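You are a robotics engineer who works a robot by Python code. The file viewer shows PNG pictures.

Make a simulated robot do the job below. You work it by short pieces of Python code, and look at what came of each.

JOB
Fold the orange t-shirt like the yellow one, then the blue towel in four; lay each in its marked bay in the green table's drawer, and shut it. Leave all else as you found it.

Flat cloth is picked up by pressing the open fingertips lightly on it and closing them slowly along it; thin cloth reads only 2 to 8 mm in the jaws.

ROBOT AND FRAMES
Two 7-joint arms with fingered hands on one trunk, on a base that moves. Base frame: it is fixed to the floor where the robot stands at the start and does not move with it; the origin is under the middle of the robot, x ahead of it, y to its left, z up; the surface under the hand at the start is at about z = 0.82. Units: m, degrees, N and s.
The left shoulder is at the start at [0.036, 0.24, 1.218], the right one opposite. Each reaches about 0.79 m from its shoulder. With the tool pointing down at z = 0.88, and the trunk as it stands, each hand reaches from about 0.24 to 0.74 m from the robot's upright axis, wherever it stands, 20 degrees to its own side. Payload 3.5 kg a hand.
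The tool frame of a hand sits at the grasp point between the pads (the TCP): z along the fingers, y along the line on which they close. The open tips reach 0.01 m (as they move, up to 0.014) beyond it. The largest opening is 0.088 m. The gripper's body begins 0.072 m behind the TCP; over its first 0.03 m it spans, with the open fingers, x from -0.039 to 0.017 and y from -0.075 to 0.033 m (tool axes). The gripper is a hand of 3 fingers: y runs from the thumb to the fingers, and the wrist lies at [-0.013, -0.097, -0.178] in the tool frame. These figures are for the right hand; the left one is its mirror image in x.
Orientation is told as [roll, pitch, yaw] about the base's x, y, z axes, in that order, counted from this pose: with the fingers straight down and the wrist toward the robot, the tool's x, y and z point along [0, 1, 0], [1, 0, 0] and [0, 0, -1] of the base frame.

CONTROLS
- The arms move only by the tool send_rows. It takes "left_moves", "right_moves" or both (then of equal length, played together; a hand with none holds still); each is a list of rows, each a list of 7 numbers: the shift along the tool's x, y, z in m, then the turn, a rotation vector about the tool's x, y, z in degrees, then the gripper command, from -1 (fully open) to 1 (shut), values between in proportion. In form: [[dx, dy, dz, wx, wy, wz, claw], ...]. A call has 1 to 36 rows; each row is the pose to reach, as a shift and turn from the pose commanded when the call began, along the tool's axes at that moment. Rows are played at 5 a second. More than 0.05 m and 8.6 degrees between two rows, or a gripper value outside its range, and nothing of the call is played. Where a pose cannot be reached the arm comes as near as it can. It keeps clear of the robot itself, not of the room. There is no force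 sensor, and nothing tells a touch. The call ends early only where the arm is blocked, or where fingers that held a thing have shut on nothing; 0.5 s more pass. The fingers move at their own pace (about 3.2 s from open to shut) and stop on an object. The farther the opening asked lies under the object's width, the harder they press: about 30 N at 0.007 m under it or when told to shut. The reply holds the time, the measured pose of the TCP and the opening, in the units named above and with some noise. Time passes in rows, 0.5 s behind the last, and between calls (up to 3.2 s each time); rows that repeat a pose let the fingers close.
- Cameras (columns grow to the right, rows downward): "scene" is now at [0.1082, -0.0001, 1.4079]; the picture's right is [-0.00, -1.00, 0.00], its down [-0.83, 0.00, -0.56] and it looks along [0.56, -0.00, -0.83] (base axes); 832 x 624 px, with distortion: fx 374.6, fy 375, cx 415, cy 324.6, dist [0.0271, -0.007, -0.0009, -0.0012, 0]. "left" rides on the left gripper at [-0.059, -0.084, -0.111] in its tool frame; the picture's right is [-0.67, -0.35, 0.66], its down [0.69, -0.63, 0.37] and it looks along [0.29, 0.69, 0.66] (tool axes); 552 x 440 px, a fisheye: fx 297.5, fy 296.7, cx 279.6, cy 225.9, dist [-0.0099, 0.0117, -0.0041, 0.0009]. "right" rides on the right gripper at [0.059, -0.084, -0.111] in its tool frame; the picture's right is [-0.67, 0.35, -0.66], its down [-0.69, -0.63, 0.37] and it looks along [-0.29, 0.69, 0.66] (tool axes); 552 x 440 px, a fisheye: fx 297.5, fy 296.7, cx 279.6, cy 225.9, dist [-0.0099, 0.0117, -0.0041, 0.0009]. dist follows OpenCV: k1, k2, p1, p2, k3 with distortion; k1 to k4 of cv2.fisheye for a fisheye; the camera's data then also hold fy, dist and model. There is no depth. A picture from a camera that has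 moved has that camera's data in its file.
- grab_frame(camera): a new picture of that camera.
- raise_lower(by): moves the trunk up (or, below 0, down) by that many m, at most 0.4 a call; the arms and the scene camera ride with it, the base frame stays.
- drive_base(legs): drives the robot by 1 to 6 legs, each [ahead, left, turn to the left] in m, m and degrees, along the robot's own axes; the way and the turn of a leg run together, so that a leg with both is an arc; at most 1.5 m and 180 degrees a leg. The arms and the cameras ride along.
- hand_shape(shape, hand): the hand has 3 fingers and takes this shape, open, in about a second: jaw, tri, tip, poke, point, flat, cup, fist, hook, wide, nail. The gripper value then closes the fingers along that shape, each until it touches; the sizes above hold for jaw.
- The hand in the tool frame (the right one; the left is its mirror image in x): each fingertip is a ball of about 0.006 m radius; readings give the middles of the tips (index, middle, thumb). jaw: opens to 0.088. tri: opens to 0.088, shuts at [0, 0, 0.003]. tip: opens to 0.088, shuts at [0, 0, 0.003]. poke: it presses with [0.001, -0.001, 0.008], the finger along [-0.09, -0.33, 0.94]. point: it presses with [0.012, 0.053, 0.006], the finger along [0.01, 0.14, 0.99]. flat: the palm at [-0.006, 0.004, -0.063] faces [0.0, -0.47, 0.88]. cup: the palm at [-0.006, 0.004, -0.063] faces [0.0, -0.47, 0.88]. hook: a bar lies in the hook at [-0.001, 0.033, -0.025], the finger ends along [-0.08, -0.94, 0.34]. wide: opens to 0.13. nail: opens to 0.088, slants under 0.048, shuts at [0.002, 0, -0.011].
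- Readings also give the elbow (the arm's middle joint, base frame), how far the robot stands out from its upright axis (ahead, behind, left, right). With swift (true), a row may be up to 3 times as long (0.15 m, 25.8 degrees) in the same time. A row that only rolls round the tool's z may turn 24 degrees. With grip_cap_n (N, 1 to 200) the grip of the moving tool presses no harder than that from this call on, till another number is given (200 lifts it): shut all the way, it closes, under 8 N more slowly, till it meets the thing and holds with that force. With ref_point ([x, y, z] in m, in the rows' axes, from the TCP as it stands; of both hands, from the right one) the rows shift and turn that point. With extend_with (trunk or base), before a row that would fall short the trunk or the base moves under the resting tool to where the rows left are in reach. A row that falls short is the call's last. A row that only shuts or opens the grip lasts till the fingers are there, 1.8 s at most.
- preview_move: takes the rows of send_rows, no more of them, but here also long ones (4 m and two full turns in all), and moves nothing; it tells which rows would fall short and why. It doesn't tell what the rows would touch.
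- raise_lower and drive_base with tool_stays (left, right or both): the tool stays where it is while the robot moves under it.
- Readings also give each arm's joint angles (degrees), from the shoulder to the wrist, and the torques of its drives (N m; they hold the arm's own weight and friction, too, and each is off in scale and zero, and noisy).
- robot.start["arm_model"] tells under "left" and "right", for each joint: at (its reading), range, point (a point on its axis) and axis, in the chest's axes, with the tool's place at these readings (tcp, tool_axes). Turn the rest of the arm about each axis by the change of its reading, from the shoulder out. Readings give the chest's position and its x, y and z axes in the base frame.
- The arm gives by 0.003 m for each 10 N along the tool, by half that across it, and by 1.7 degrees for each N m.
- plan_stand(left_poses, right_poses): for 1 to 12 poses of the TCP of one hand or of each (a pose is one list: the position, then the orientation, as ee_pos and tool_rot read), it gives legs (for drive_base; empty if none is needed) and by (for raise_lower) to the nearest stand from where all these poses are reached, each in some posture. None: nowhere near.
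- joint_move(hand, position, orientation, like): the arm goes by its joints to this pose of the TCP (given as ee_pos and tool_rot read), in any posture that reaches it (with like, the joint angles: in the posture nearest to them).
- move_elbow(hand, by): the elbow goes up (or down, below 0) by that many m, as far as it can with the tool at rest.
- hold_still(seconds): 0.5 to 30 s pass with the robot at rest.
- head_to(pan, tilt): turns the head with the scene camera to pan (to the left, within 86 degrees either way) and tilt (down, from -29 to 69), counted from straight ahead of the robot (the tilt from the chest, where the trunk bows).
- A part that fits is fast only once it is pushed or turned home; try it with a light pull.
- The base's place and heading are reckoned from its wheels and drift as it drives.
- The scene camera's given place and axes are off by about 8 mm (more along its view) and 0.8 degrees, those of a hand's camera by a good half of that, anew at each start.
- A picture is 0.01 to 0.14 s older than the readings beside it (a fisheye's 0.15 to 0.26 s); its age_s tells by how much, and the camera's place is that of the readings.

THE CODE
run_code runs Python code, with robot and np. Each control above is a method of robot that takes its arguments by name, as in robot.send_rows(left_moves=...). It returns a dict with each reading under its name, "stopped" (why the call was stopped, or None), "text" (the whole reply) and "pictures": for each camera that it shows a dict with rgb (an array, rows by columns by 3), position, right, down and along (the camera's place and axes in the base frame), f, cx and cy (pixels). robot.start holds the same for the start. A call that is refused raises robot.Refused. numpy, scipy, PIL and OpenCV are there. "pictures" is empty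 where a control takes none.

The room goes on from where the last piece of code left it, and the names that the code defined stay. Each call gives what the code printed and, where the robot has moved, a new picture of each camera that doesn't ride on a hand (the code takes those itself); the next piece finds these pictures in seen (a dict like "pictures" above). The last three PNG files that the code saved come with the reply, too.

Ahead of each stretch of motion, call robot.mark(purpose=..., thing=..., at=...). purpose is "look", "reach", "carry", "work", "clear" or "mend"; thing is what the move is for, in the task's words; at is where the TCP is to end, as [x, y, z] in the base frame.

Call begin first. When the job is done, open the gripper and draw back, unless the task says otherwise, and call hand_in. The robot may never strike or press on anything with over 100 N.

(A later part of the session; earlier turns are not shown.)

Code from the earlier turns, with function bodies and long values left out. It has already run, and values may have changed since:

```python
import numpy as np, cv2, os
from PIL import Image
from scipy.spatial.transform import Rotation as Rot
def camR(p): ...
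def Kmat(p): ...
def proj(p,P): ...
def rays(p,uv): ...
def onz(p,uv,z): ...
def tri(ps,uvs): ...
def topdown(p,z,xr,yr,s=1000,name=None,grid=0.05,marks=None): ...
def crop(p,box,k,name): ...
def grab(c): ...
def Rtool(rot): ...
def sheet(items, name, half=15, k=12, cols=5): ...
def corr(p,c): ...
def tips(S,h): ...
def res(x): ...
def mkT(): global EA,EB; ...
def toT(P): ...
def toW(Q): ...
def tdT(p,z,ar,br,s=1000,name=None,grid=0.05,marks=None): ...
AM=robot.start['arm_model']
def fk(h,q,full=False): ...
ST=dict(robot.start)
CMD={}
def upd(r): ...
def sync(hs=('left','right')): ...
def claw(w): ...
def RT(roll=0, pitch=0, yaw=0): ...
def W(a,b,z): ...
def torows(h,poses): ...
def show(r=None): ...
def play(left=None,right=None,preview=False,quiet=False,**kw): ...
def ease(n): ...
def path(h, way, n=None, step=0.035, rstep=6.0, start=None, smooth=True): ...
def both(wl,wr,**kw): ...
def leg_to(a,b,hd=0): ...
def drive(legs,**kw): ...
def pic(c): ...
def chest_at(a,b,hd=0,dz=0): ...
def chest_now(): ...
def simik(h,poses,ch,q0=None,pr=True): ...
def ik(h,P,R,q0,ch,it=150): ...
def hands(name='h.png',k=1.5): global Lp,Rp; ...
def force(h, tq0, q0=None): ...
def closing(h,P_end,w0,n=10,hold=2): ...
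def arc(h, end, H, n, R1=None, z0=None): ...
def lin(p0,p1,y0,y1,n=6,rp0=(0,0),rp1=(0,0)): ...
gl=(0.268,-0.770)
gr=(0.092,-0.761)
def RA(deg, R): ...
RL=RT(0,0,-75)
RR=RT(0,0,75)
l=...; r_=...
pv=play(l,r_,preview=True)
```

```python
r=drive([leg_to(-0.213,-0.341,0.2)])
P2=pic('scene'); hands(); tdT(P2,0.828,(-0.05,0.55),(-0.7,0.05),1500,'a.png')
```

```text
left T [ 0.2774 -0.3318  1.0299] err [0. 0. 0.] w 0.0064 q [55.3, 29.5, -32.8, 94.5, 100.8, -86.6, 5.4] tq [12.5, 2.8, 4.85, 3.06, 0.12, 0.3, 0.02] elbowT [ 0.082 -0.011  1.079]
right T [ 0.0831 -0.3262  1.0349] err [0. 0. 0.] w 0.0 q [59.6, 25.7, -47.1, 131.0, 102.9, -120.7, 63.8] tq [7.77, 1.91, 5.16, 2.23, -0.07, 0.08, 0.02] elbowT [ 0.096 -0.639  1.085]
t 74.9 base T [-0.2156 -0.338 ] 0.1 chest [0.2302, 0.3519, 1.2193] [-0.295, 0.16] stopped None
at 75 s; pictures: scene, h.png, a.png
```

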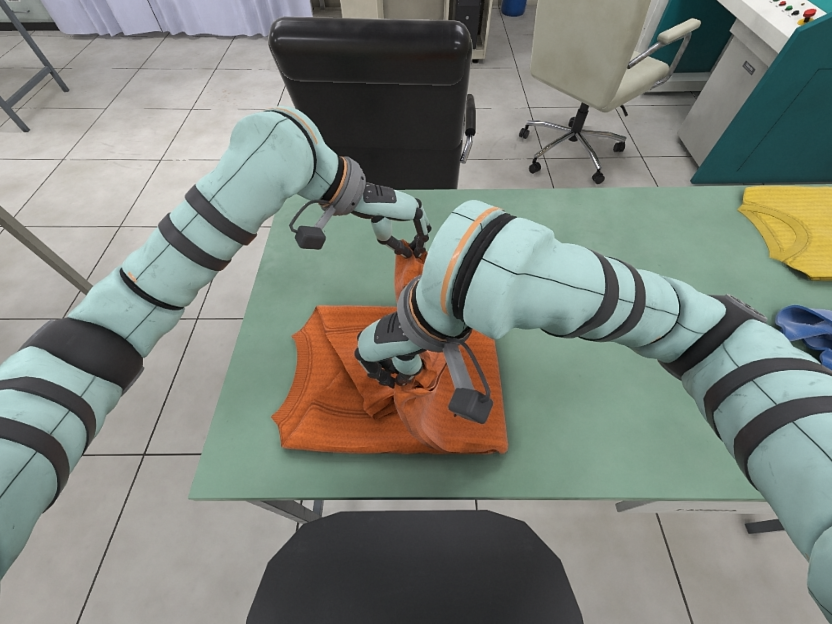

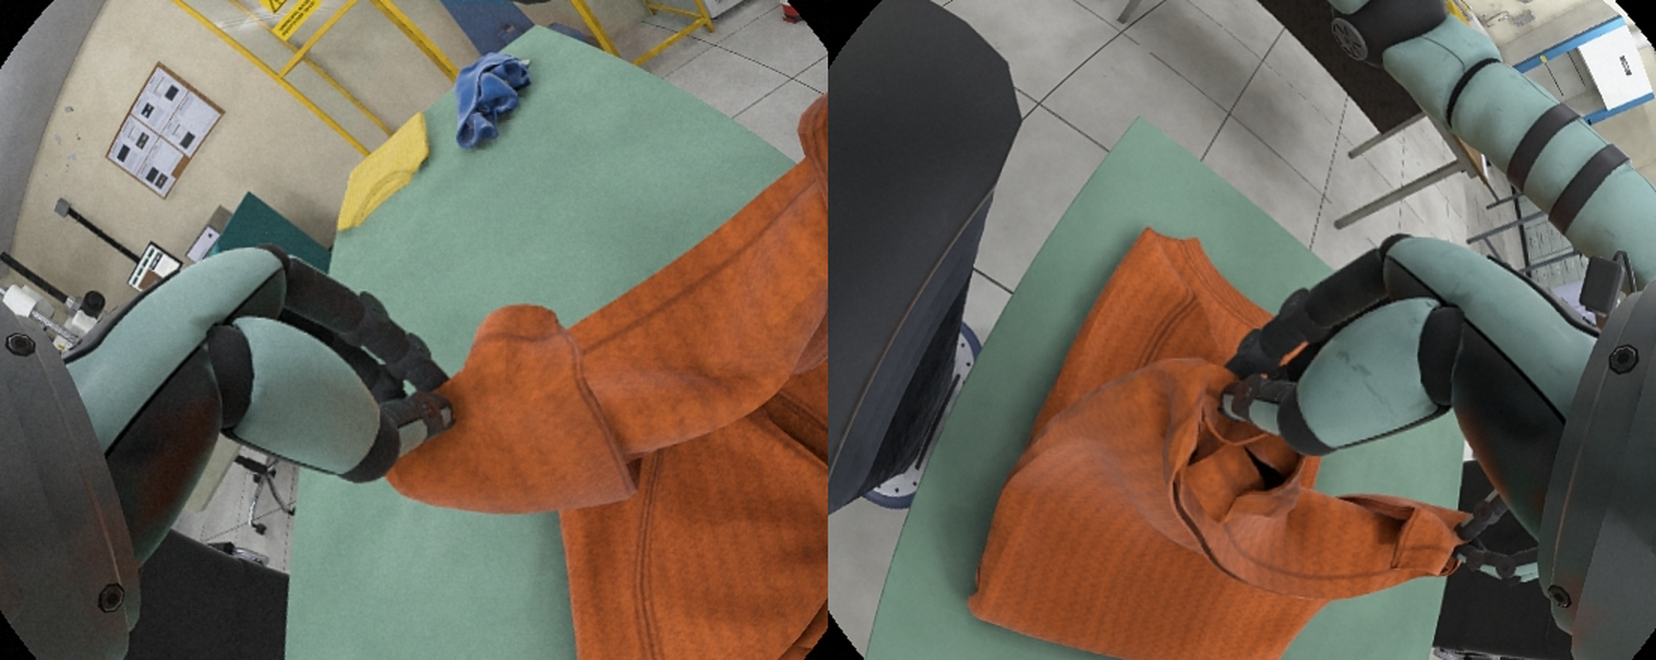

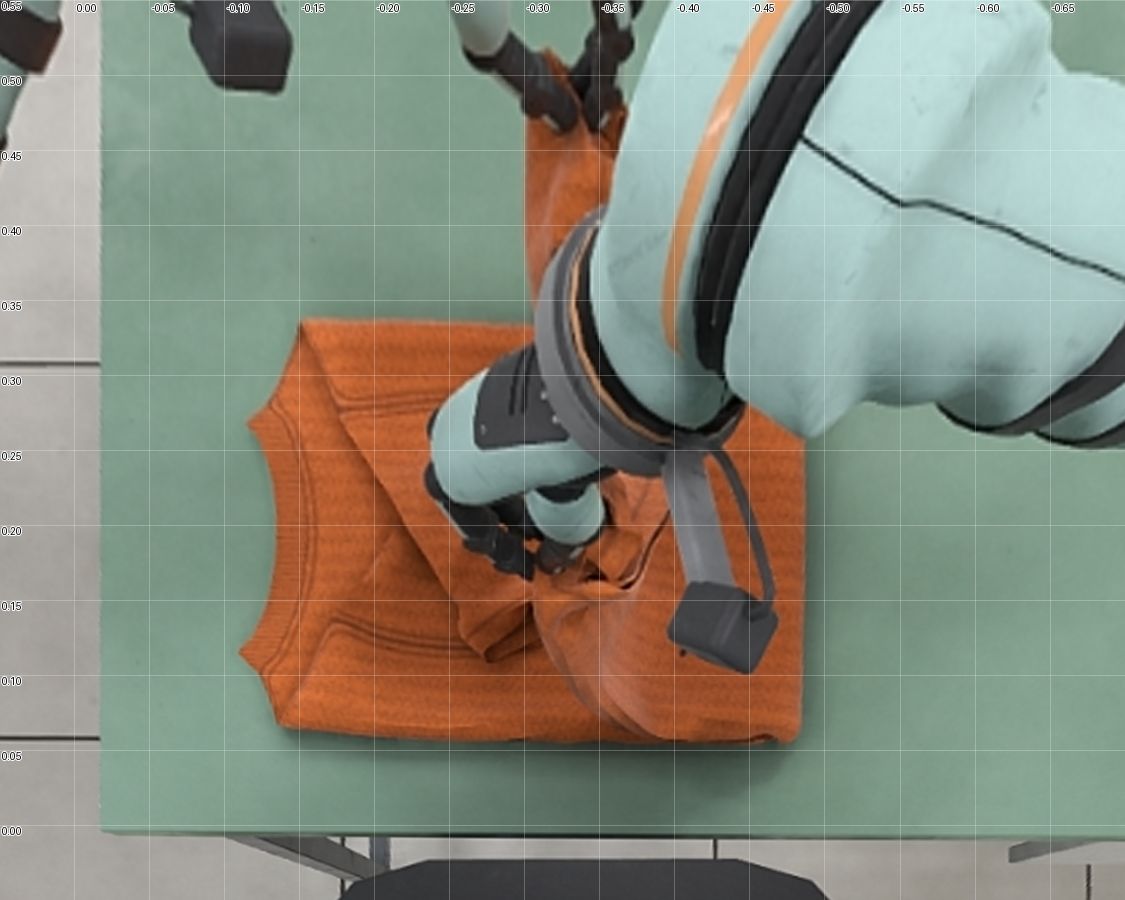

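```python
l,r_=both([(W(0.287,-0.25,0.975),RA(-20,RL)),(W(0.294,-0.198,0.905),RA(-27,RL)),(W(0.296,-0.186,0.868),RA(-30,RL))],
          [(W(0.086,-0.243,0.978),RA(-15,RR)),(W(0.089,-0.19,0.907),RA(-18,RR)),(W(0.09,-0.178,0.87),RA(-20,RR))],step=0.018)
pv=play(l,r_,preview=True)
if 'every row' in pv['text']:
    r=play(l,r_); P2=pic('scene'); hands(); tdT(P2,0.835,(-0.05,0.55),(-0.7,0.05),1500,'a.png')
```

```text
every row is in reach
left T [ 0.2957 -0.1865  0.8679] err [-0.0004 -0.0004 -0.0001] w 0.0064 q [32.3, 28.5, -14.0, 67.9, 122.3, -85.2, -48.0] tq [10.33, 5.04, 3.23, 4.65, 0.4, 0.18, 0.07] elbowT [-0.006  0.019  0.998]
right T [ 0.09   -0.1788  0.8702] err [-0.0002 -0.0008  0.0002] w 0.0 q [61.5, -1.3, -71.5, 87.5, 73.4, -97.8, 47.3] tq [8.0, -0.99, 5.45, 4.03, -0.08, -0.01, 0.01] elbowT [ 0.072 -0.497  1.055]
t 78.7 base T [-0.2155 -0.3382] 0.1 chest [0.2299, 0.3519, 1.2193] [-0.295, 0.16] stopped None
at 79 s; pictures: scene, h.png, a.png
```

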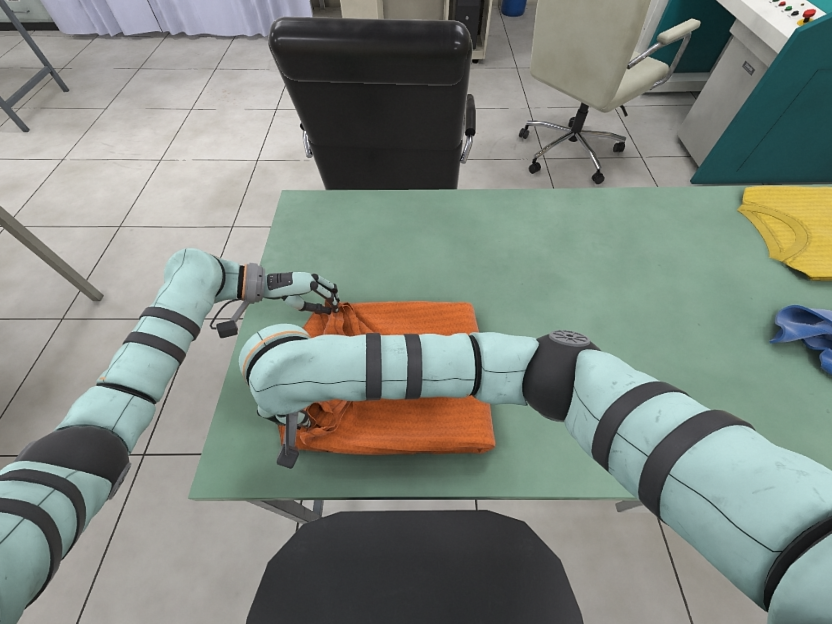

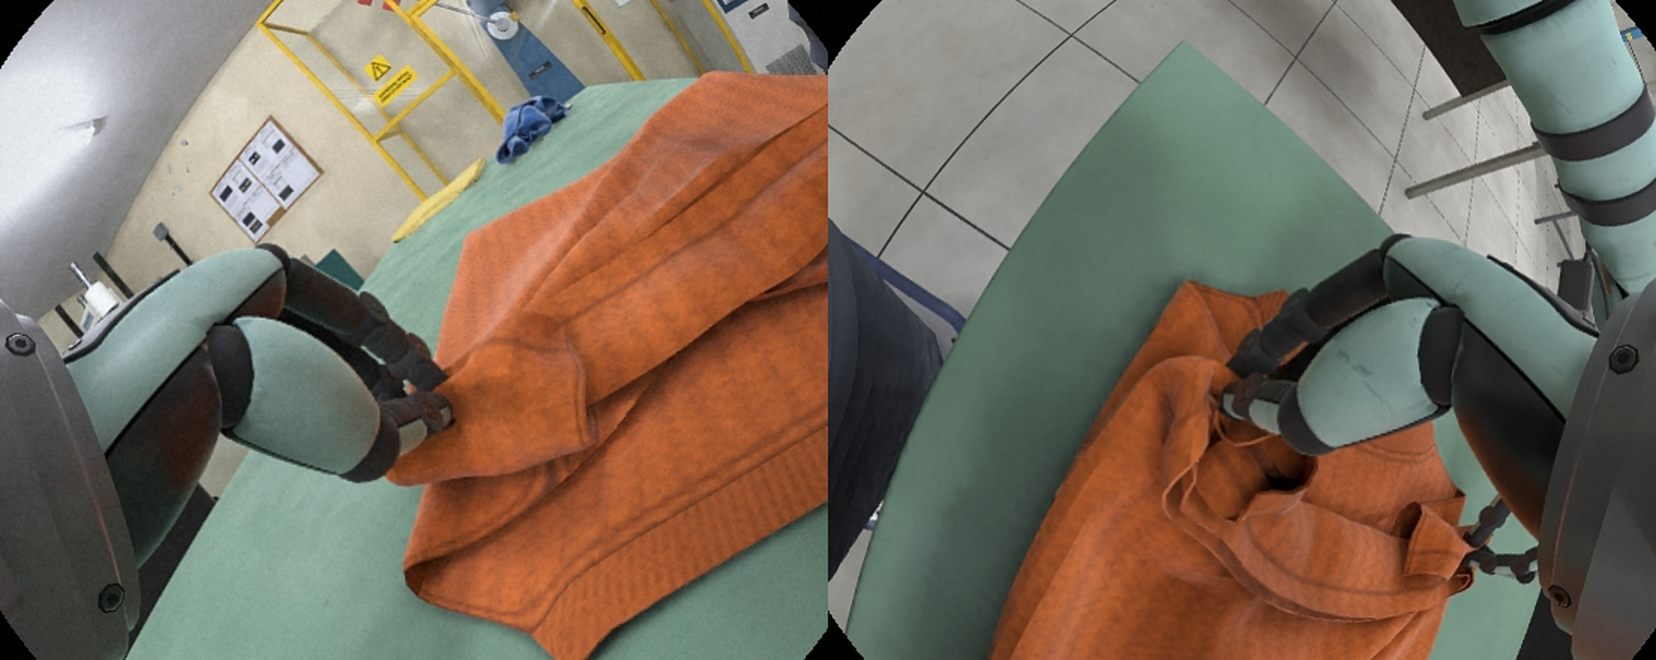

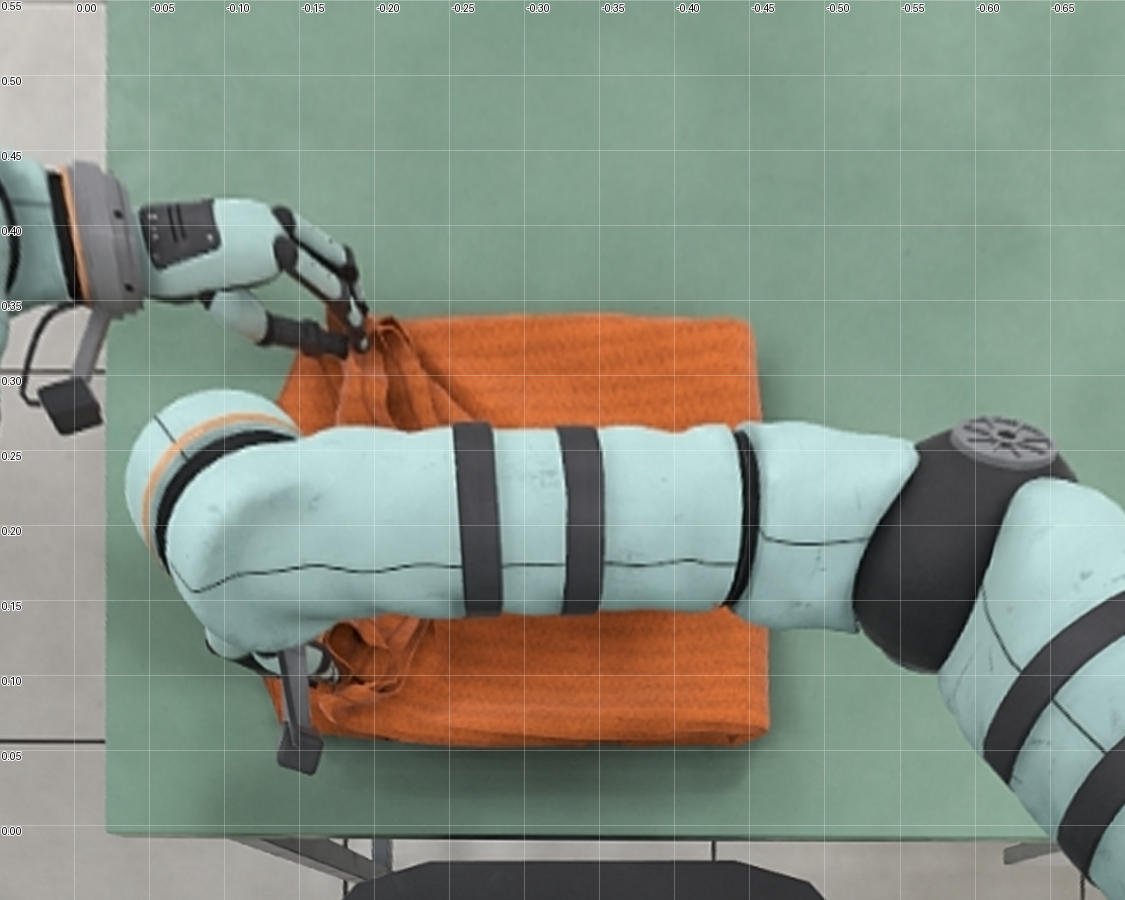

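```python
robot.mark(purpose='clear',thing='orange t-shirt hem',at=W(0.09,-0.12,0.9).tolist())
l=path('left',[(W(0.294,-0.192,0.858),RA(-6,RL),claw(0.036))],n=7); r_=path('right',[(W(0.092,-0.184,0.859),RA(-6,RR),claw(0.036))],n=7)
l+=path('left',[(W(0.29,-0.15,0.856),),(W(0.288,-0.11,0.853),),(W(0.288,-0.10,0.875),),(W(0.29,-0.125,0.915),RL)],n=12,start=l[-1])
r_+=path('right',[(W(0.096,-0.145,0.857),RA(-3,RR)),(W(0.1,-0.11,0.854),RT(0,0,65)),(W(0.1,-0.105,0.876),RT(0,0,60)),(W(0.1,-0.14,0.915),RT(0,0,45))],n=12,start=r_[-1])
pv=play(l,r_,preview=True)
if 'every row' in pv['text']:
    r=play(l,r_); P2=pic('scene'); hands(); tdT(P2,0.835,(-0.05,0.55),(-0.7,0.05),1500,'a.png')
```

```text
every row is in reach
left T [ 0.2901 -0.1255  0.9153] err [-0.     -0.0005  0.0003] w 0.034 q [38.5, 43.6, -24.2, 86.6, 107.5, -91.7, -21.3] tq [10.79, 6.25, 4.74, 3.3, 0.22, 0.12, 0.02] elbowT [0.01  0.075 1.055]
right T [ 0.1005 -0.1413  0.9158] err [ 0.0003 -0.0013  0.0008] w 0.0345 q [67.8, 1.4, -76.7, 97.4, 56.2, -92.4, 90.2] tq [8.13, -0.65, 5.88, 3.01, -0.26, -0.02, -0.01] elbowT [ 0.091 -0.502  1.082]
t 82.8 base T [-0.2155 -0.3382] 0.1 chest [0.2298, 0.3515, 1.2194] [-0.295, 0.16] stopped None
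at 83 s; pictures: scene, h.png, a.png
```

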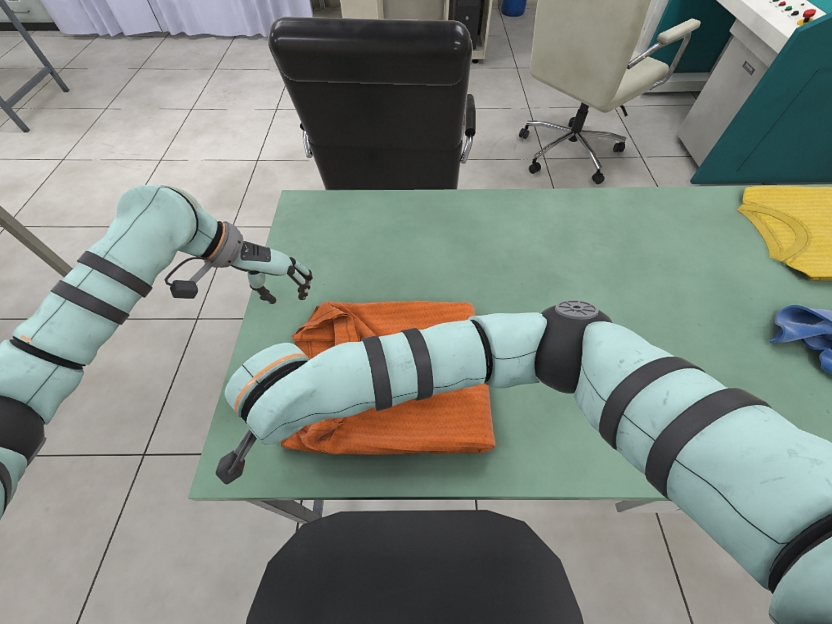

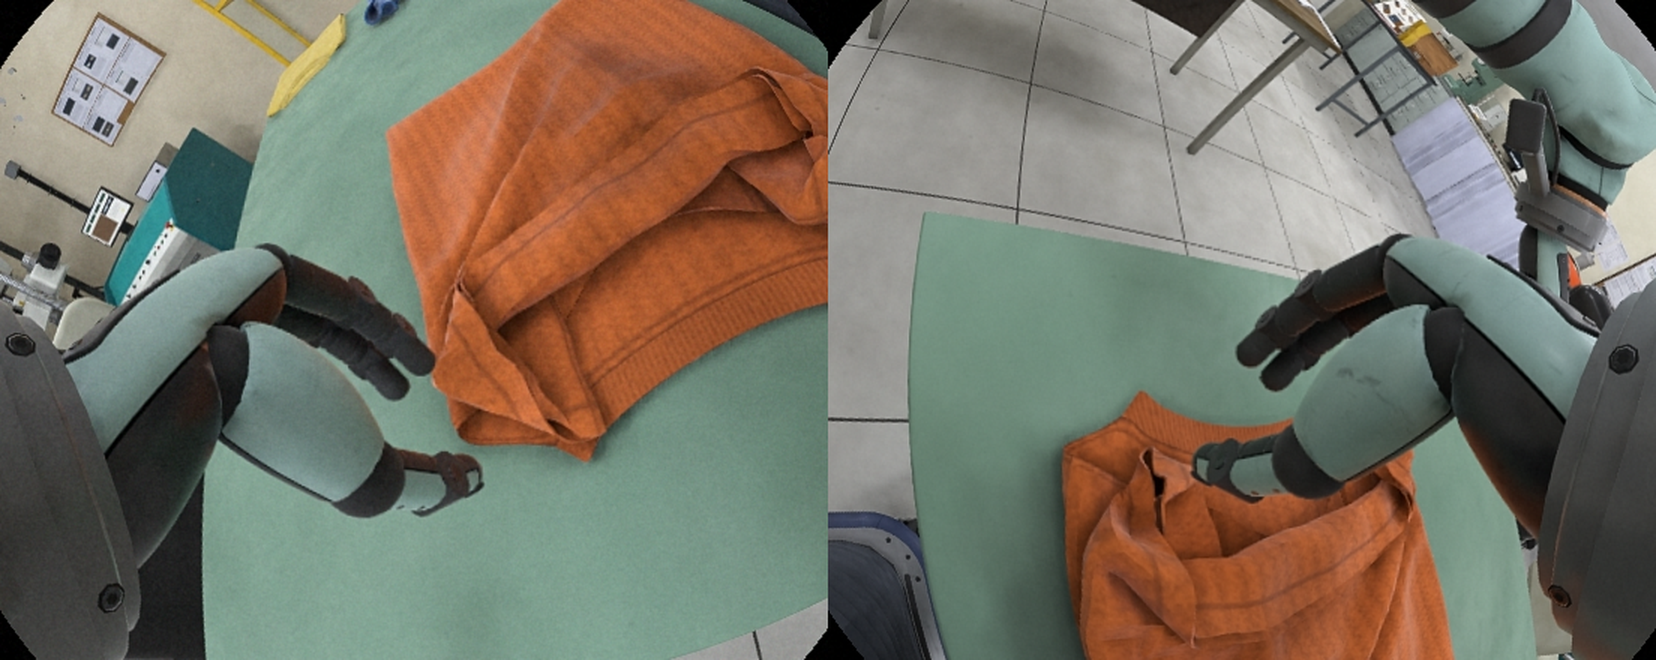

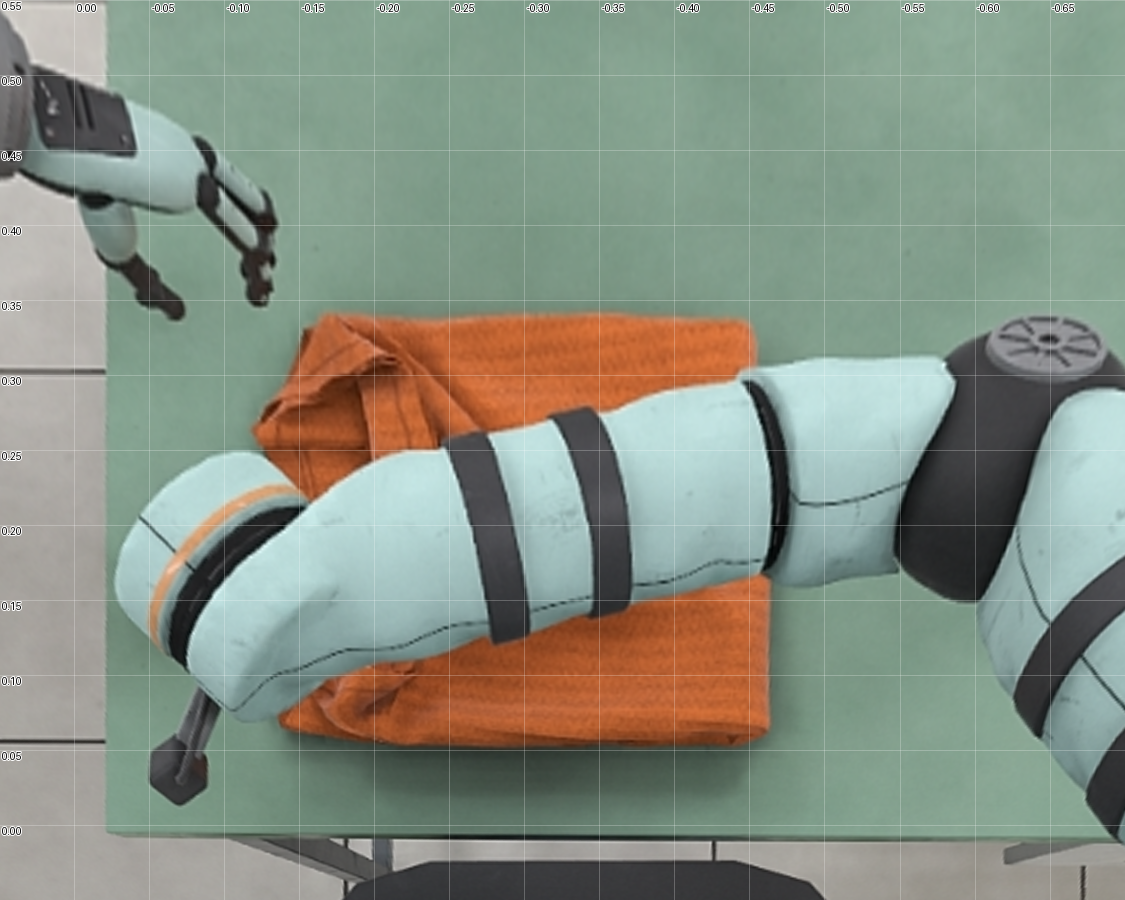

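```python
def RY(yaw,pitch=0,roll=0): return RT(roll,pitch,yaw)
for (a0,b0,hd) in((-0.24,-0.32,-40),(-0.24,-0.30,-45),(-0.23,-0.34,-35)):
    ch=chest_at(a0,b0,hd); print(a0,b0,hd)
    ps=[(W(0.14,-0.39,0.915),RY(45+hd)),(W(0.12,-0.42,0.91),RY(-30)),(W(0.11,-0.44,0.9),RY(-60)),(W(0.1,-0.445,0.88),RY(-90,10)),(W(0.1,-0.445,0.835),RY(-90,12)),(W(0.1,-0.40,0.95),RY(-90,0)),(W(0.1,-0.33,1.1),RY(-80,-10)),(W(0.12,-0.35,1.22),RY(-60,-15))]
    o=simik('right',ps,ch,q0=[20,20,-15,110,45,-95,45])
    ps=[(W(0.3,-0.48,0.915),RY(-75+hd)),(W(0.29,-0.445,0.835),RY(-90,12)),(W(0.29,-0.40,0.95),RY(-90,0)),(W(0.29,-0.33,1.1),RY(-80,-10)),(W(0.28,-0.25,1.22),RY(-60,-15))]
    o=simik('left',ps,ch)
```

```text
-0.24 -0.32 -40
right [ 0.14  -0.39   0.915] e 0.000 [  33.  -15.  -50.   94.   34. -104.   53.] elb [-0.19 -0.53  0.97]
right [ 0.12 -0.42  0.91] e 0.000 [  23.  -22.  -51.   95.   13. -117.   81.] elb [-0.21 -0.48  0.96]
right [ 0.11 -0.44  0.9 ] e 0.000 [  30.  -22.  -53.   86.   26. -143.  129.] elb [-0.19 -0.49  0.98]
right [ 0.1   -0.445  0.88 ] e 0.021 [  32.  -22.  -46.   81.   52. -163.  171.] elb [-0.18 -0.5   0.98]
right [ 0.1   -0.445  0.835] e 0.000 [  36.  -20.  -51.   72.   52. -151.  171.] elb [-0.17 -0.51  0.99]
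right [ 0.1  -0.4   0.95] e 0.086 [  32.  -22.  -54.   86.   45. -163.  171.] elb [-0.18 -0.49  0.98]
right [ 0.1  -0.33  1.1 ] e 0.002 [ 160.  -19. -102.   66.  162. -108.  171.] elb [-0.12 -0.38  1.39]
right [ 0.12 -0.35  1.22] e 0.000 [ 162.   -3.  -95.   75.  146. -108.  154.] elb [-0.15 -0.43  1.46]
left [ 0.3   -0.48   0.915] e 0.000 [ 41.  43. -24.  81. 109. -93. -25.] elb [ 0.2  -0.16  1.06]
left [ 0.29  -0.445  0.835] e 0.000 [ 32.  43. -29.  88.  84. -83.   1.] elb [ 0.18 -0.13  1.03]
left [ 0.29 -0.4   0.95] e 0.000 [ 24.  57. -15. 107.  99. -82.   3.] elb [ 0.18 -0.05  1.07]
left [ 0.29 -0.33  1.1 ] e 0.000 [  9.  75.  13. 119. 116. -79.  12.] elb [0.16 0.04 1.15]
left [ 0.28 -0.25  1.22] e 0.000 [-10.  80.  53. 125. 123. -90.  36.] elb [0.12 0.08 1.19]
-0.24 -0.3 -45
right [ 0.14  -0.39   0.915] e 0.000 [  34.  -17.  -51.   91.   33. -103.   53.] elb [-0.2  -0.51  0.98]
right [ 0.12 -0.42  0.91] e 0.000 [  26.  -21.  -51.   93.   16. -115.   79.] elb [-0.22 -0.47  0.97]
right [ 0.11 -0.44  0.9 ] e 0.000 [  34.  -21.  -55.   84.   28. -139.  126.] elb [-0.19 -0.48  0.98]
right [ 0.1   -0.445  0.88 ] e 0.017 [  37.  -21.  -49.   79.   58. -162.  171.] elb [-0.18 -0.49  0.99]
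right [ 0.1   -0.445  0.835] e 0.000 [  43.  -18.  -56.   69.   58. -145.  169.] elb [-0.17 -0.51  1.  ]
right [ 0.1  -0.4   0.95] e 0.078 [  39.  -22.  -55.   82.   52. -162.  171.] elb [-0.18 -0.49  1.  ]
right [ 0.1  -0.33  1.1 ] e 0.000 [ 158.  -19.  -98.   67.  156. -109.  171.] elb [-0.12 -0.38  1.39]
right [ 0.12 -0.35  1.22] e 0.000 [ 158.   -2.  -90.   76.  140. -109.  154.] elb [-0.15 -0.43  1.45]
left [ 0.3   -0.48   0.915] e 0.000 [ 38.  46. -22.  81. 112. -94. -28.] elb [ 0.22 -0.16  1.06]
left [ 0.29  -0.445  0.835] e 0.000 [ 29.  46. -27.  90.  83. -82.   4.] elb [ 0.19 -0.12  1.03]
left [ 0.29 -0.4   0.95] e 0.000 [ 19.  60. -12. 109.  98. -79.   5.] elb [ 0.2  -0.04  1.08]
left [ 0.29 -0.33  1.1 ] e 0.000 [ -0.  76.  22. 122. 114. -77.  14.] elb [0.17 0.04 1.15]
left [ 0.28 -0.25  1.22] e 0.000 [-18.  78.  62. 127. 123. -92.  40.] elb [0.14 0.08 1.18]
-0.23 -0.34 -35
right [ 0.14  -0.39   0.915] e 0.000 [  31.  -12.  -50.   99.   35. -106.   52.] elb [-0.17 -0.55  0.96]
right [ 0.12 -0.42  0.91] e 0.000 [  18.  -22.  -51.   98.    9. -121.   84.] elb [-0.2  -0.48  0.96]
right [ 0.11 -0.44  0.9 ] e 0.000 [  26.  -22.  -53.   90.   25. -148.  133.] elb [-0.18 -0.5   0.97]
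right [ 0.1   -0.445  0.88 ] e 0.027 [  25.  -22.  -46.   86.   45. -163.  171.] elb [-0.18 -0.5   0.97]
right [ 0.1   -0.445  0.835] e 0.002 [  27.  -22.  -47.   78.   44. -155.  171.] elb [-0.17 -0.5   0.97]
right [ 0.1  -0.4   0.95] e 0.095 [  24.  -22.  -55.   91.   37. -163.  171.] elb [-0.19 -0.49  0.96]
right [ 0.1  -0.33  1.1 ] e 0.187 [  22.  -22.  -66.  108.   18. -163.  149.] elb [-0.19 -0.49  0.96]
right [ 0.12 -0.35  1.22] e 0.000 [ 152.   -2.  -86.   76.  147. -126.  171.] elb [-0.1  -0.47  1.44]
left [ 0.3   -0.48   0.915] e 0.000 [ 42.  40. -26.  83. 105. -91. -21.] elb [ 0.19 -0.15  1.05]
left [ 0.29  -0.445  0.835] e 0.000 [ 34.  40. -32.  88.  83. -84.   0.] elb [ 0.17 -0.13  1.03]
left [ 0.29 -0.4   0.95] e 0.000 [ 28.  54. -18. 106.  99. -84.   2.] elb [ 0.17 -0.05  1.07]
left [ 0.29 -0.33  1.1 ] e 0.000 [ 17.  73.   7. 119. 116. -81.  12.] elb [0.16 0.03 1.14]
left [ 0.28 -0.25  1.22] e 0.000 [ -3.  82.  45. 124. 124. -89.  34.] elb [0.11 0.08 1.19]
at 83 s; pictures: none, as the robot has not moved
```

```python
a=tdT(Lp,0.845,(0.0,0.38),(-0.5,-0.08),2200,'a.png'); b=tdT(Rp,0.845,(0.0,0.38),(-0.5,-0.08),2200,'b.png')
Image.fromarray(np.hstack([Lp['rgb'][0:330,230:552],Rp['rgb'][110:440,110:432]])).resize((644*3,330*3),Image.LANCZOS).save('c.png')
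```

```text
at 83 s; pictures: a.png, b.png, c.png
```

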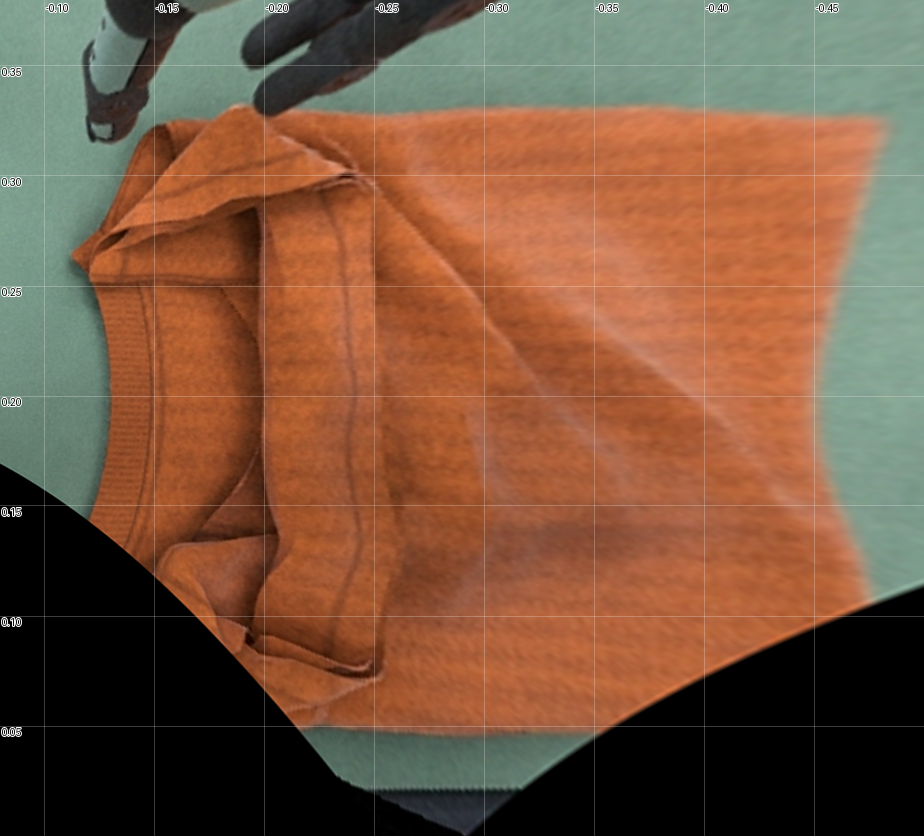

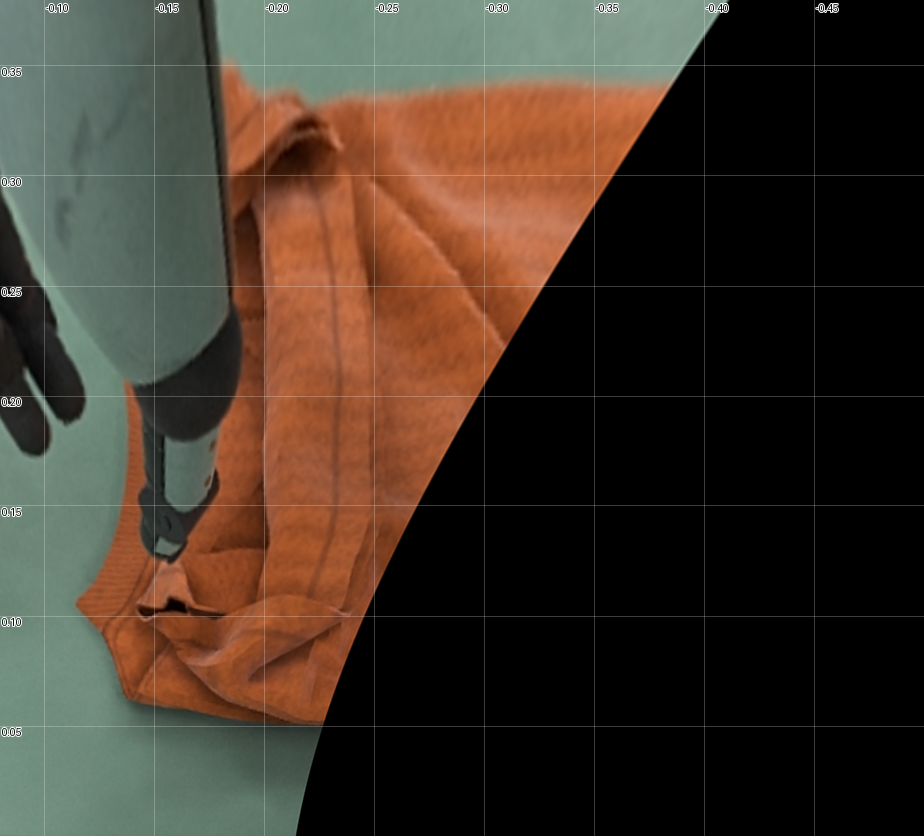

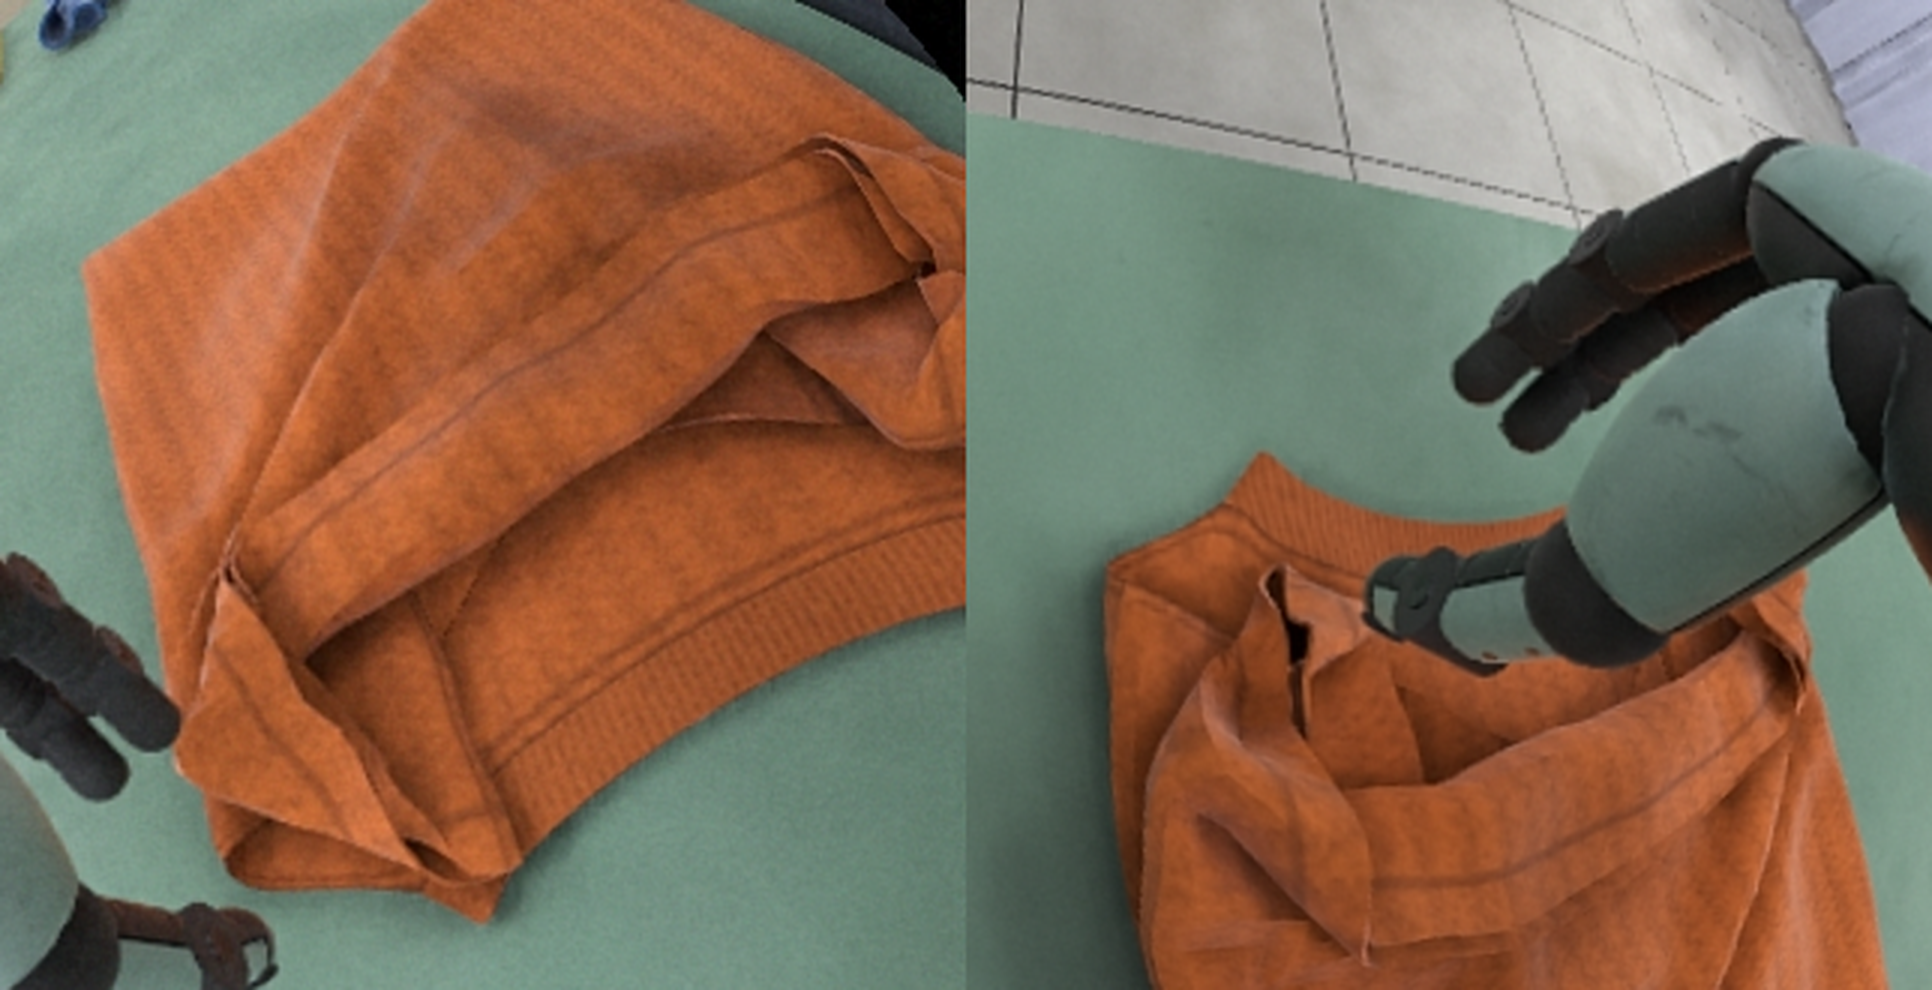

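```python
for s,l_ in [((504.5,45.5),(243.5,429.5)),((304.5,189.5),(388.5,344.5))]:
    X,e=tri([Lp,Rp],[s,l_]); print(toT(X)[0],np.round(e,4))
RL2=RA(8,RL); RR2=RA(12,RT(0,0,55))
l,r_=both([(W(0.282,-0.22,0.905),RL,claw(0.012)),(W(0.28,-0.278,0.875),RL2,claw(0.0)),(W(0.28,-0.272,0.852),)],[(W(0.108,-0.23,0.905),RT(0,0,50),claw(0.012)),(W(0.112,-0.283,0.875),RR2,claw(0.0)),(W(0.112,-0.277,0.851),)],step=0.02)
l+=path('left',[(W(0.283,-0.235,0.851),),(W(0.287,-0.195,0.859),),(W(0.29,-0.16,0.856),),(W(0.29,-0.13,0.853),),(W(0.29,-0.122,0.875),),(W(0.29,-0.15,0.915),RL,claw(0.01))],n=16,start=l[-1])
r_+=path('right',[(W(0.11,-0.24,0.85),),(W(0.105,-0.2,0.858),),(W(0.10,-0.165,0.856),),(W(0.10,-0.135,0.853),),(W(0.1,-0.127,0.875),),(W(0.1,-0.17,0.915),RT(0,0,40),claw(0.01))],n=16,start=r_[-1])
pv=play(l,r_,preview=True)
if 'every row' in pv['text']:
    robot.mark(purpose='mend',thing='orange t-shirt hem',at=W(0.1,-0.135,0.853).tolist())
    r=play(l,r_); P2=pic('scene'); hands(); tdT(Lp,0.845,(0.0,0.38),(-0.5,-0.08),2200,'a.png')
```

```text
[ 0.0894 -0.229   0.8658] [0. 0.]
[ 0.2947 -0.2281  0.8578] [0.0005 0.0005]
every row is in reach
left T [ 0.2897 -0.1518  0.9156] err [-0.0006 -0.0017  0.0006] w 0.0085 q [40.4, 42.6, -27.8, 87.8, 105.6, -89.0, -18.9] tq [11.24, 4.96, 4.85, 3.4, 0.19, 0.19, 0.03] elbowT [0.019 0.069 1.056]
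right T [ 0.1001 -0.1708  0.9155] err [-0.0001 -0.0008  0.0005] w 0.012 q [57.8, 2.8, -71.5, 103.6, 53.4, -103.8, 91.7] tq [7.44, -1.66, 5.28, 3.69, -0.32, 0.01, -0.03] elbowT [ 0.069 -0.523  1.041]
t 89.0 base T [-0.2155 -0.3382] 0.1 chest [0.2298, 0.3518, 1.2192] [-0.295, 0.16] stopped None
at 89 s; pictures: scene, h.png, a.png
```

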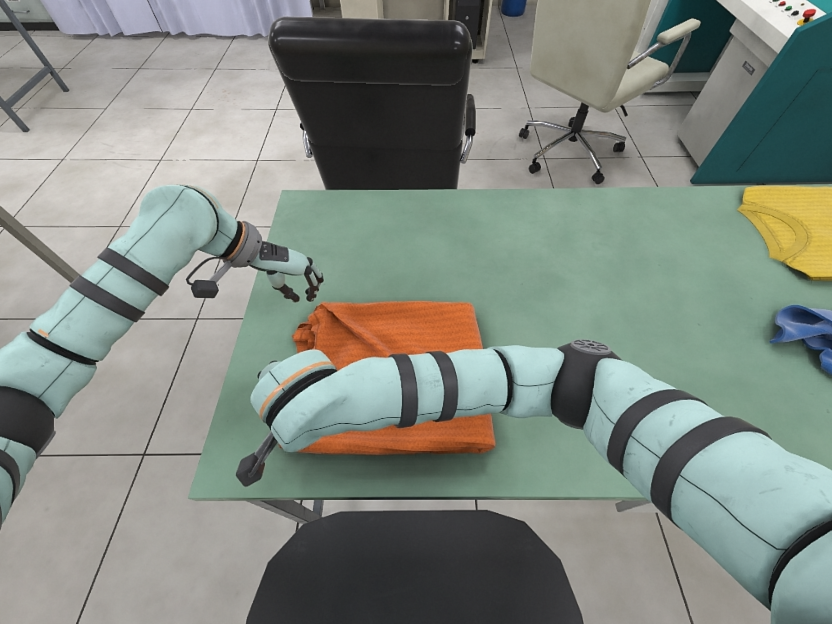

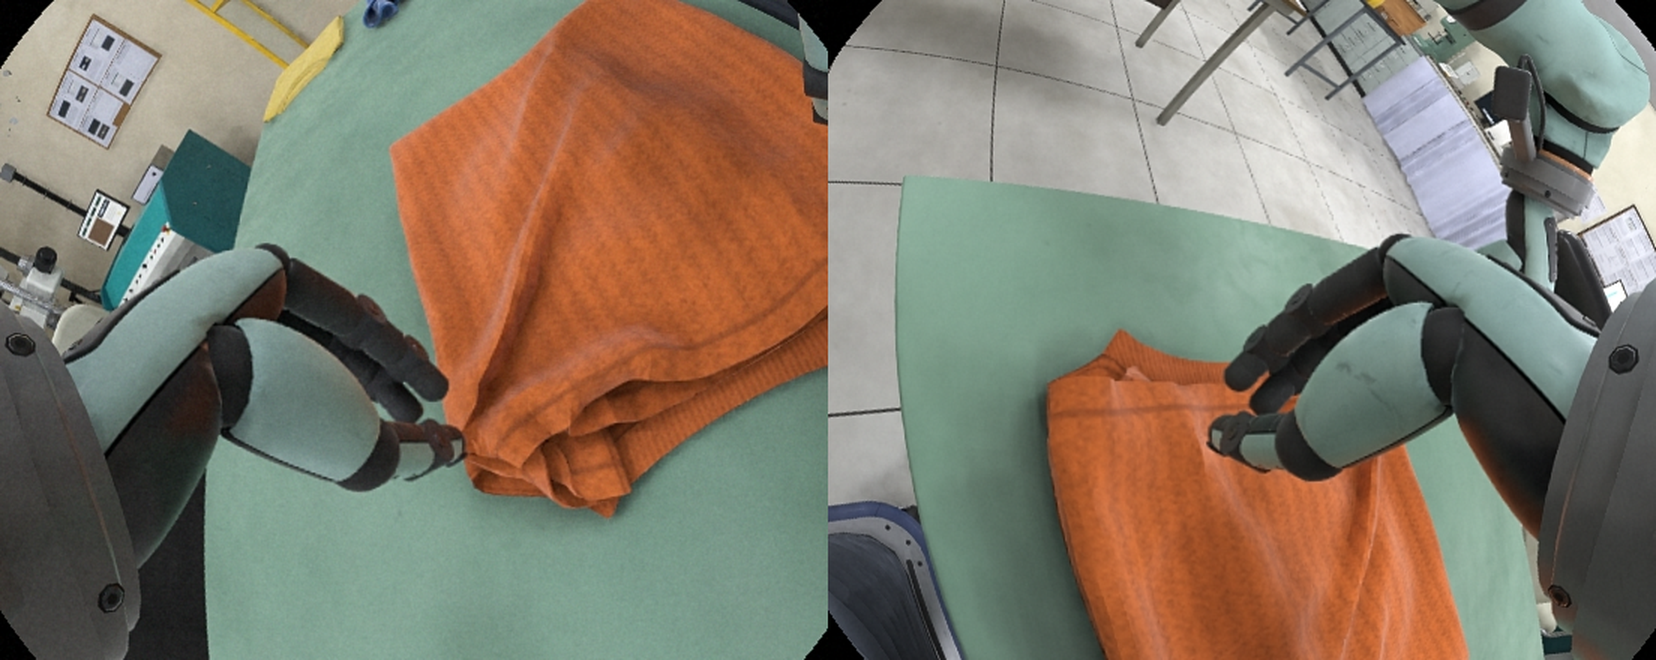

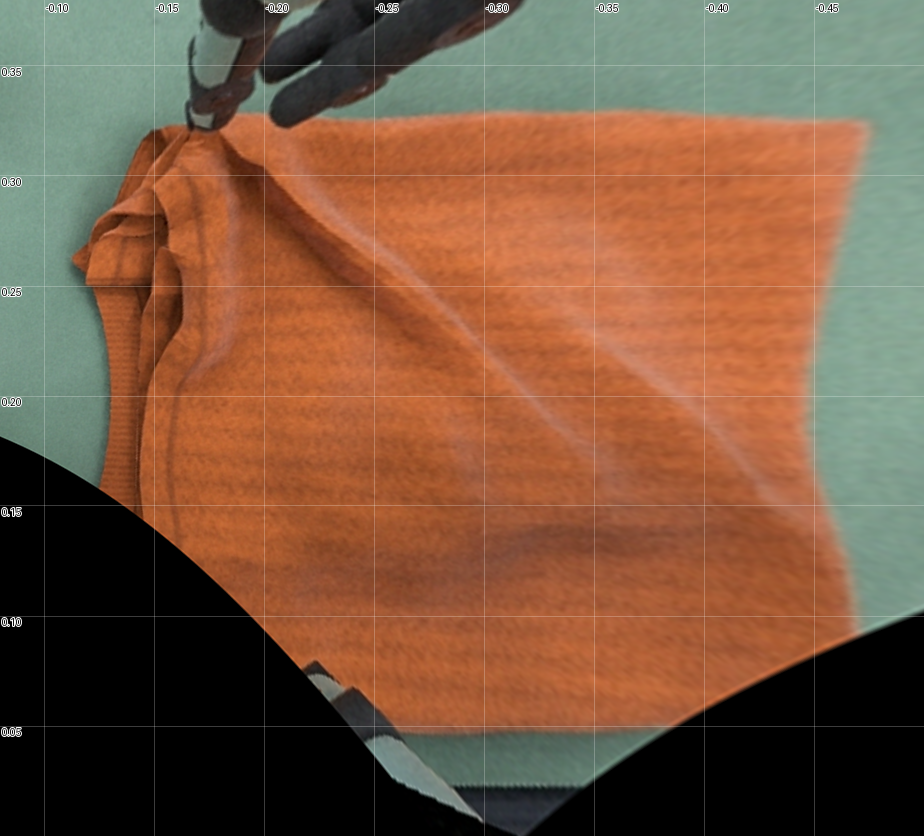

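```python
def pair(c,ang,z,half,yl,yr,pitch):
    # c: middle (a,b); ang: turn of the pair from far/near toward left/right
    d=np.array([np.cos(np.radians(ang)),np.sin(np.radians(ang))])*half
    return (W(c[0]+d[0],c[1]+d[1],z),RY(yl,pitch)),(W(c[0]-d[0],c[1]-d[1],z),RY(yr,pitch))
def margin(h,out):
    rg=np.array(AM[h]['range']); Q=np.array([o[0] for o in out]); return np.minimum(Q-rg[:,0],rg[:,1]-Q).min(0).round(0),round(max(o[1] for o in out),3),round(min(o[2][3,2] for o in out),2)
keys=[pair((0.19,-0.45),0,0.9,0.095,-90,-40,5),pair((0.19,-0.45),0,0.835,0.095,-90,-55,10),pair((0.19,-0.42),2,0.92,0.095,-88,-53,0),pair((0.19,-0.39),15,1.05,0.095,-75,-45,-15),pair((0.18,-0.40),35,1.15,0.095,-55,-35,-25),pair((0.18,-0.42),55,1.21,0.095,-35,-25,-30)]
for (a0,b0,hd) in((-0.24,-0.32,-35),(-0.26,-0.27,-35),(-0.25,-0.3,-25),(-0.22,-0.34,-20),(-0.22,-0.34,0)):
    ch=chest_at(a0,b0,hd); print(a0,b0,hd)
    for i,h in enumerate(('left','right')):
        o=simik(h,[k[i] for k in keys],ch,q0=[30,20,-25,95,45,-95,45],pr=False); print(h,margin(h,o),o[1][0].round(0),o[-1][0].round(0))
```

```text
-0.24 -0.32 -35
left (array([ 86.,  53., 125.,   1.,  68.,  50.,  77.]), np.float64(0.028), np.float64(1.0)) [ 33.  30. -22.  83.  79. -91.  -3.] [  42.   71.    0.  143.   89. -114.   95.]
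right (array([ 82.,   1.,  91.,  21., 121.,   1.,  48.]), np.float64(0.019), np.float64(0.95)) [  16.  -20.  -42.   89.   11. -123.  104.] [  59.  -16.  -31.  123.   43. -158.   94.]
-0.26 -0.27 -35
left (array([ 95.,  47., 123.,   2.,  74.,  39.,  73.]), np.float64(0.0), np.float64(1.02)) [ 43.  24. -24.  69.  76. -87.  -8.] [  49.   59.  -10.  142.   81. -125.   99.]
right (array([ 88.,   2., 100.,  23., 119.,   6.,  60.]), np.float64(0.0), np.float64(0.95)) [  22.  -17.  -36.   87.   15. -121.  100.] [  60.   -6.  -27.  121.   45. -147.   88.]
-0.25 -0.3 -25
left (array([103.,  40., 119.,   5.,  72.,  41.,  81.]), np.float64(0.0), np.float64(1.02)) [ 48.  17. -28.  62.  76. -87. -13.] [  53.   48.  -14.  139.   78. -123.   91.]
right (array([ 80.,   1., 100.,  15., 130.,   1.,  57.]), np.float64(0.005), np.float64(0.94)) [  14.  -16.  -34.   97.   11. -126.  105.] [  54.  -15.  -23.  129.   34. -158.   82.]
-0.22 -0.34 -20
left (array([101.,  40., 116.,   1.,  69.,  12.,  84.]), np.float64(0.002), np.float64(1.01)) [ 44.  17. -31.  72.  77. -90.  -9.] [  50.   22.   -1.  143.   89. -152.   88.]
right (array([ 71.,   2.,  92.,   9., 141.,   1.,  52.]), np.float64(0.026), np.float64(0.93)) [   5.  -17.  -39.  103.    7. -130.  109.] [  48.  -21.  -30.  135.   23. -163.   81.]
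-0.22 -0.34 0
left (array([103.,  14., 112.,  17.,  71.,  50., 102.]), np.float64(0.0), np.float64(1.05)) [ 67.  -9. -35.  29.  78. -78. -35.] [  60.   21.  -22.  127.   69. -114.   70.]
right (array([ 62.,   2.,  99.,   1., 153.,   1.,  58.]), np.float64(0.024), np.float64(0.93)) [  -4.  -14.  -28.  118.    5. -134.  113.] [  48.  -21.  -22.  143.    0. -163.   67.]
at 89 s; pictures: none, as the robot has not moved
```

```python
robot.mark(purpose='reach',thing='orange t-shirt crease',at=W(0.1,-0.45,0.87).tolist())
r=drive([leg_to(-0.26,-0.275,-35)])
P2=pic('scene'); tdT(P2,0.835,(-0.05,0.55),(-0.7,0.05),1500,'a.png')
l,r_=both([(W(0.283,-0.44,0.895),RY(-90,8),claw(0.046)),(W(0.285,-0.447,0.878),RY(-90,10))],[(W(0.1,-0.43,0.90),RY(-48,6),claw(0.05)),(W(0.103,-0.452,0.878),RY(-58,10))],step=0.025)
pv=play(l,r_,preview=True)
```

```text
left T [ 0.2626 -0.4141  0.9156] err [0. 0. 0.] w 0.0085 q [40.5, 42.5, -27.8, 87.6, 105.6, -89.0, -18.9] tq [10.45, 5.81, 5.21, 3.49, 0.22, 0.25, -0.01] elbowT [ 0.169 -0.078  1.056]
right T [ 0.0971 -0.3206  0.9159] err [0. 0. 0.] w 0.012 q [57.8, 3.0, -71.4, 103.6, 53.4, -103.7, 91.6] tq [7.22, -1.95, 5.12, 3.77, -0.28, -0.1, 0.04] elbowT [-0.132 -0.59   1.041]
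t 91.0 base T [-0.2525 -0.277 ] -35.4 chest [0.2012, 0.4253, 1.2192] [-0.295, 0.16] stopped None
every row is in reach
at 91 s; pictures: scene, a.png
```

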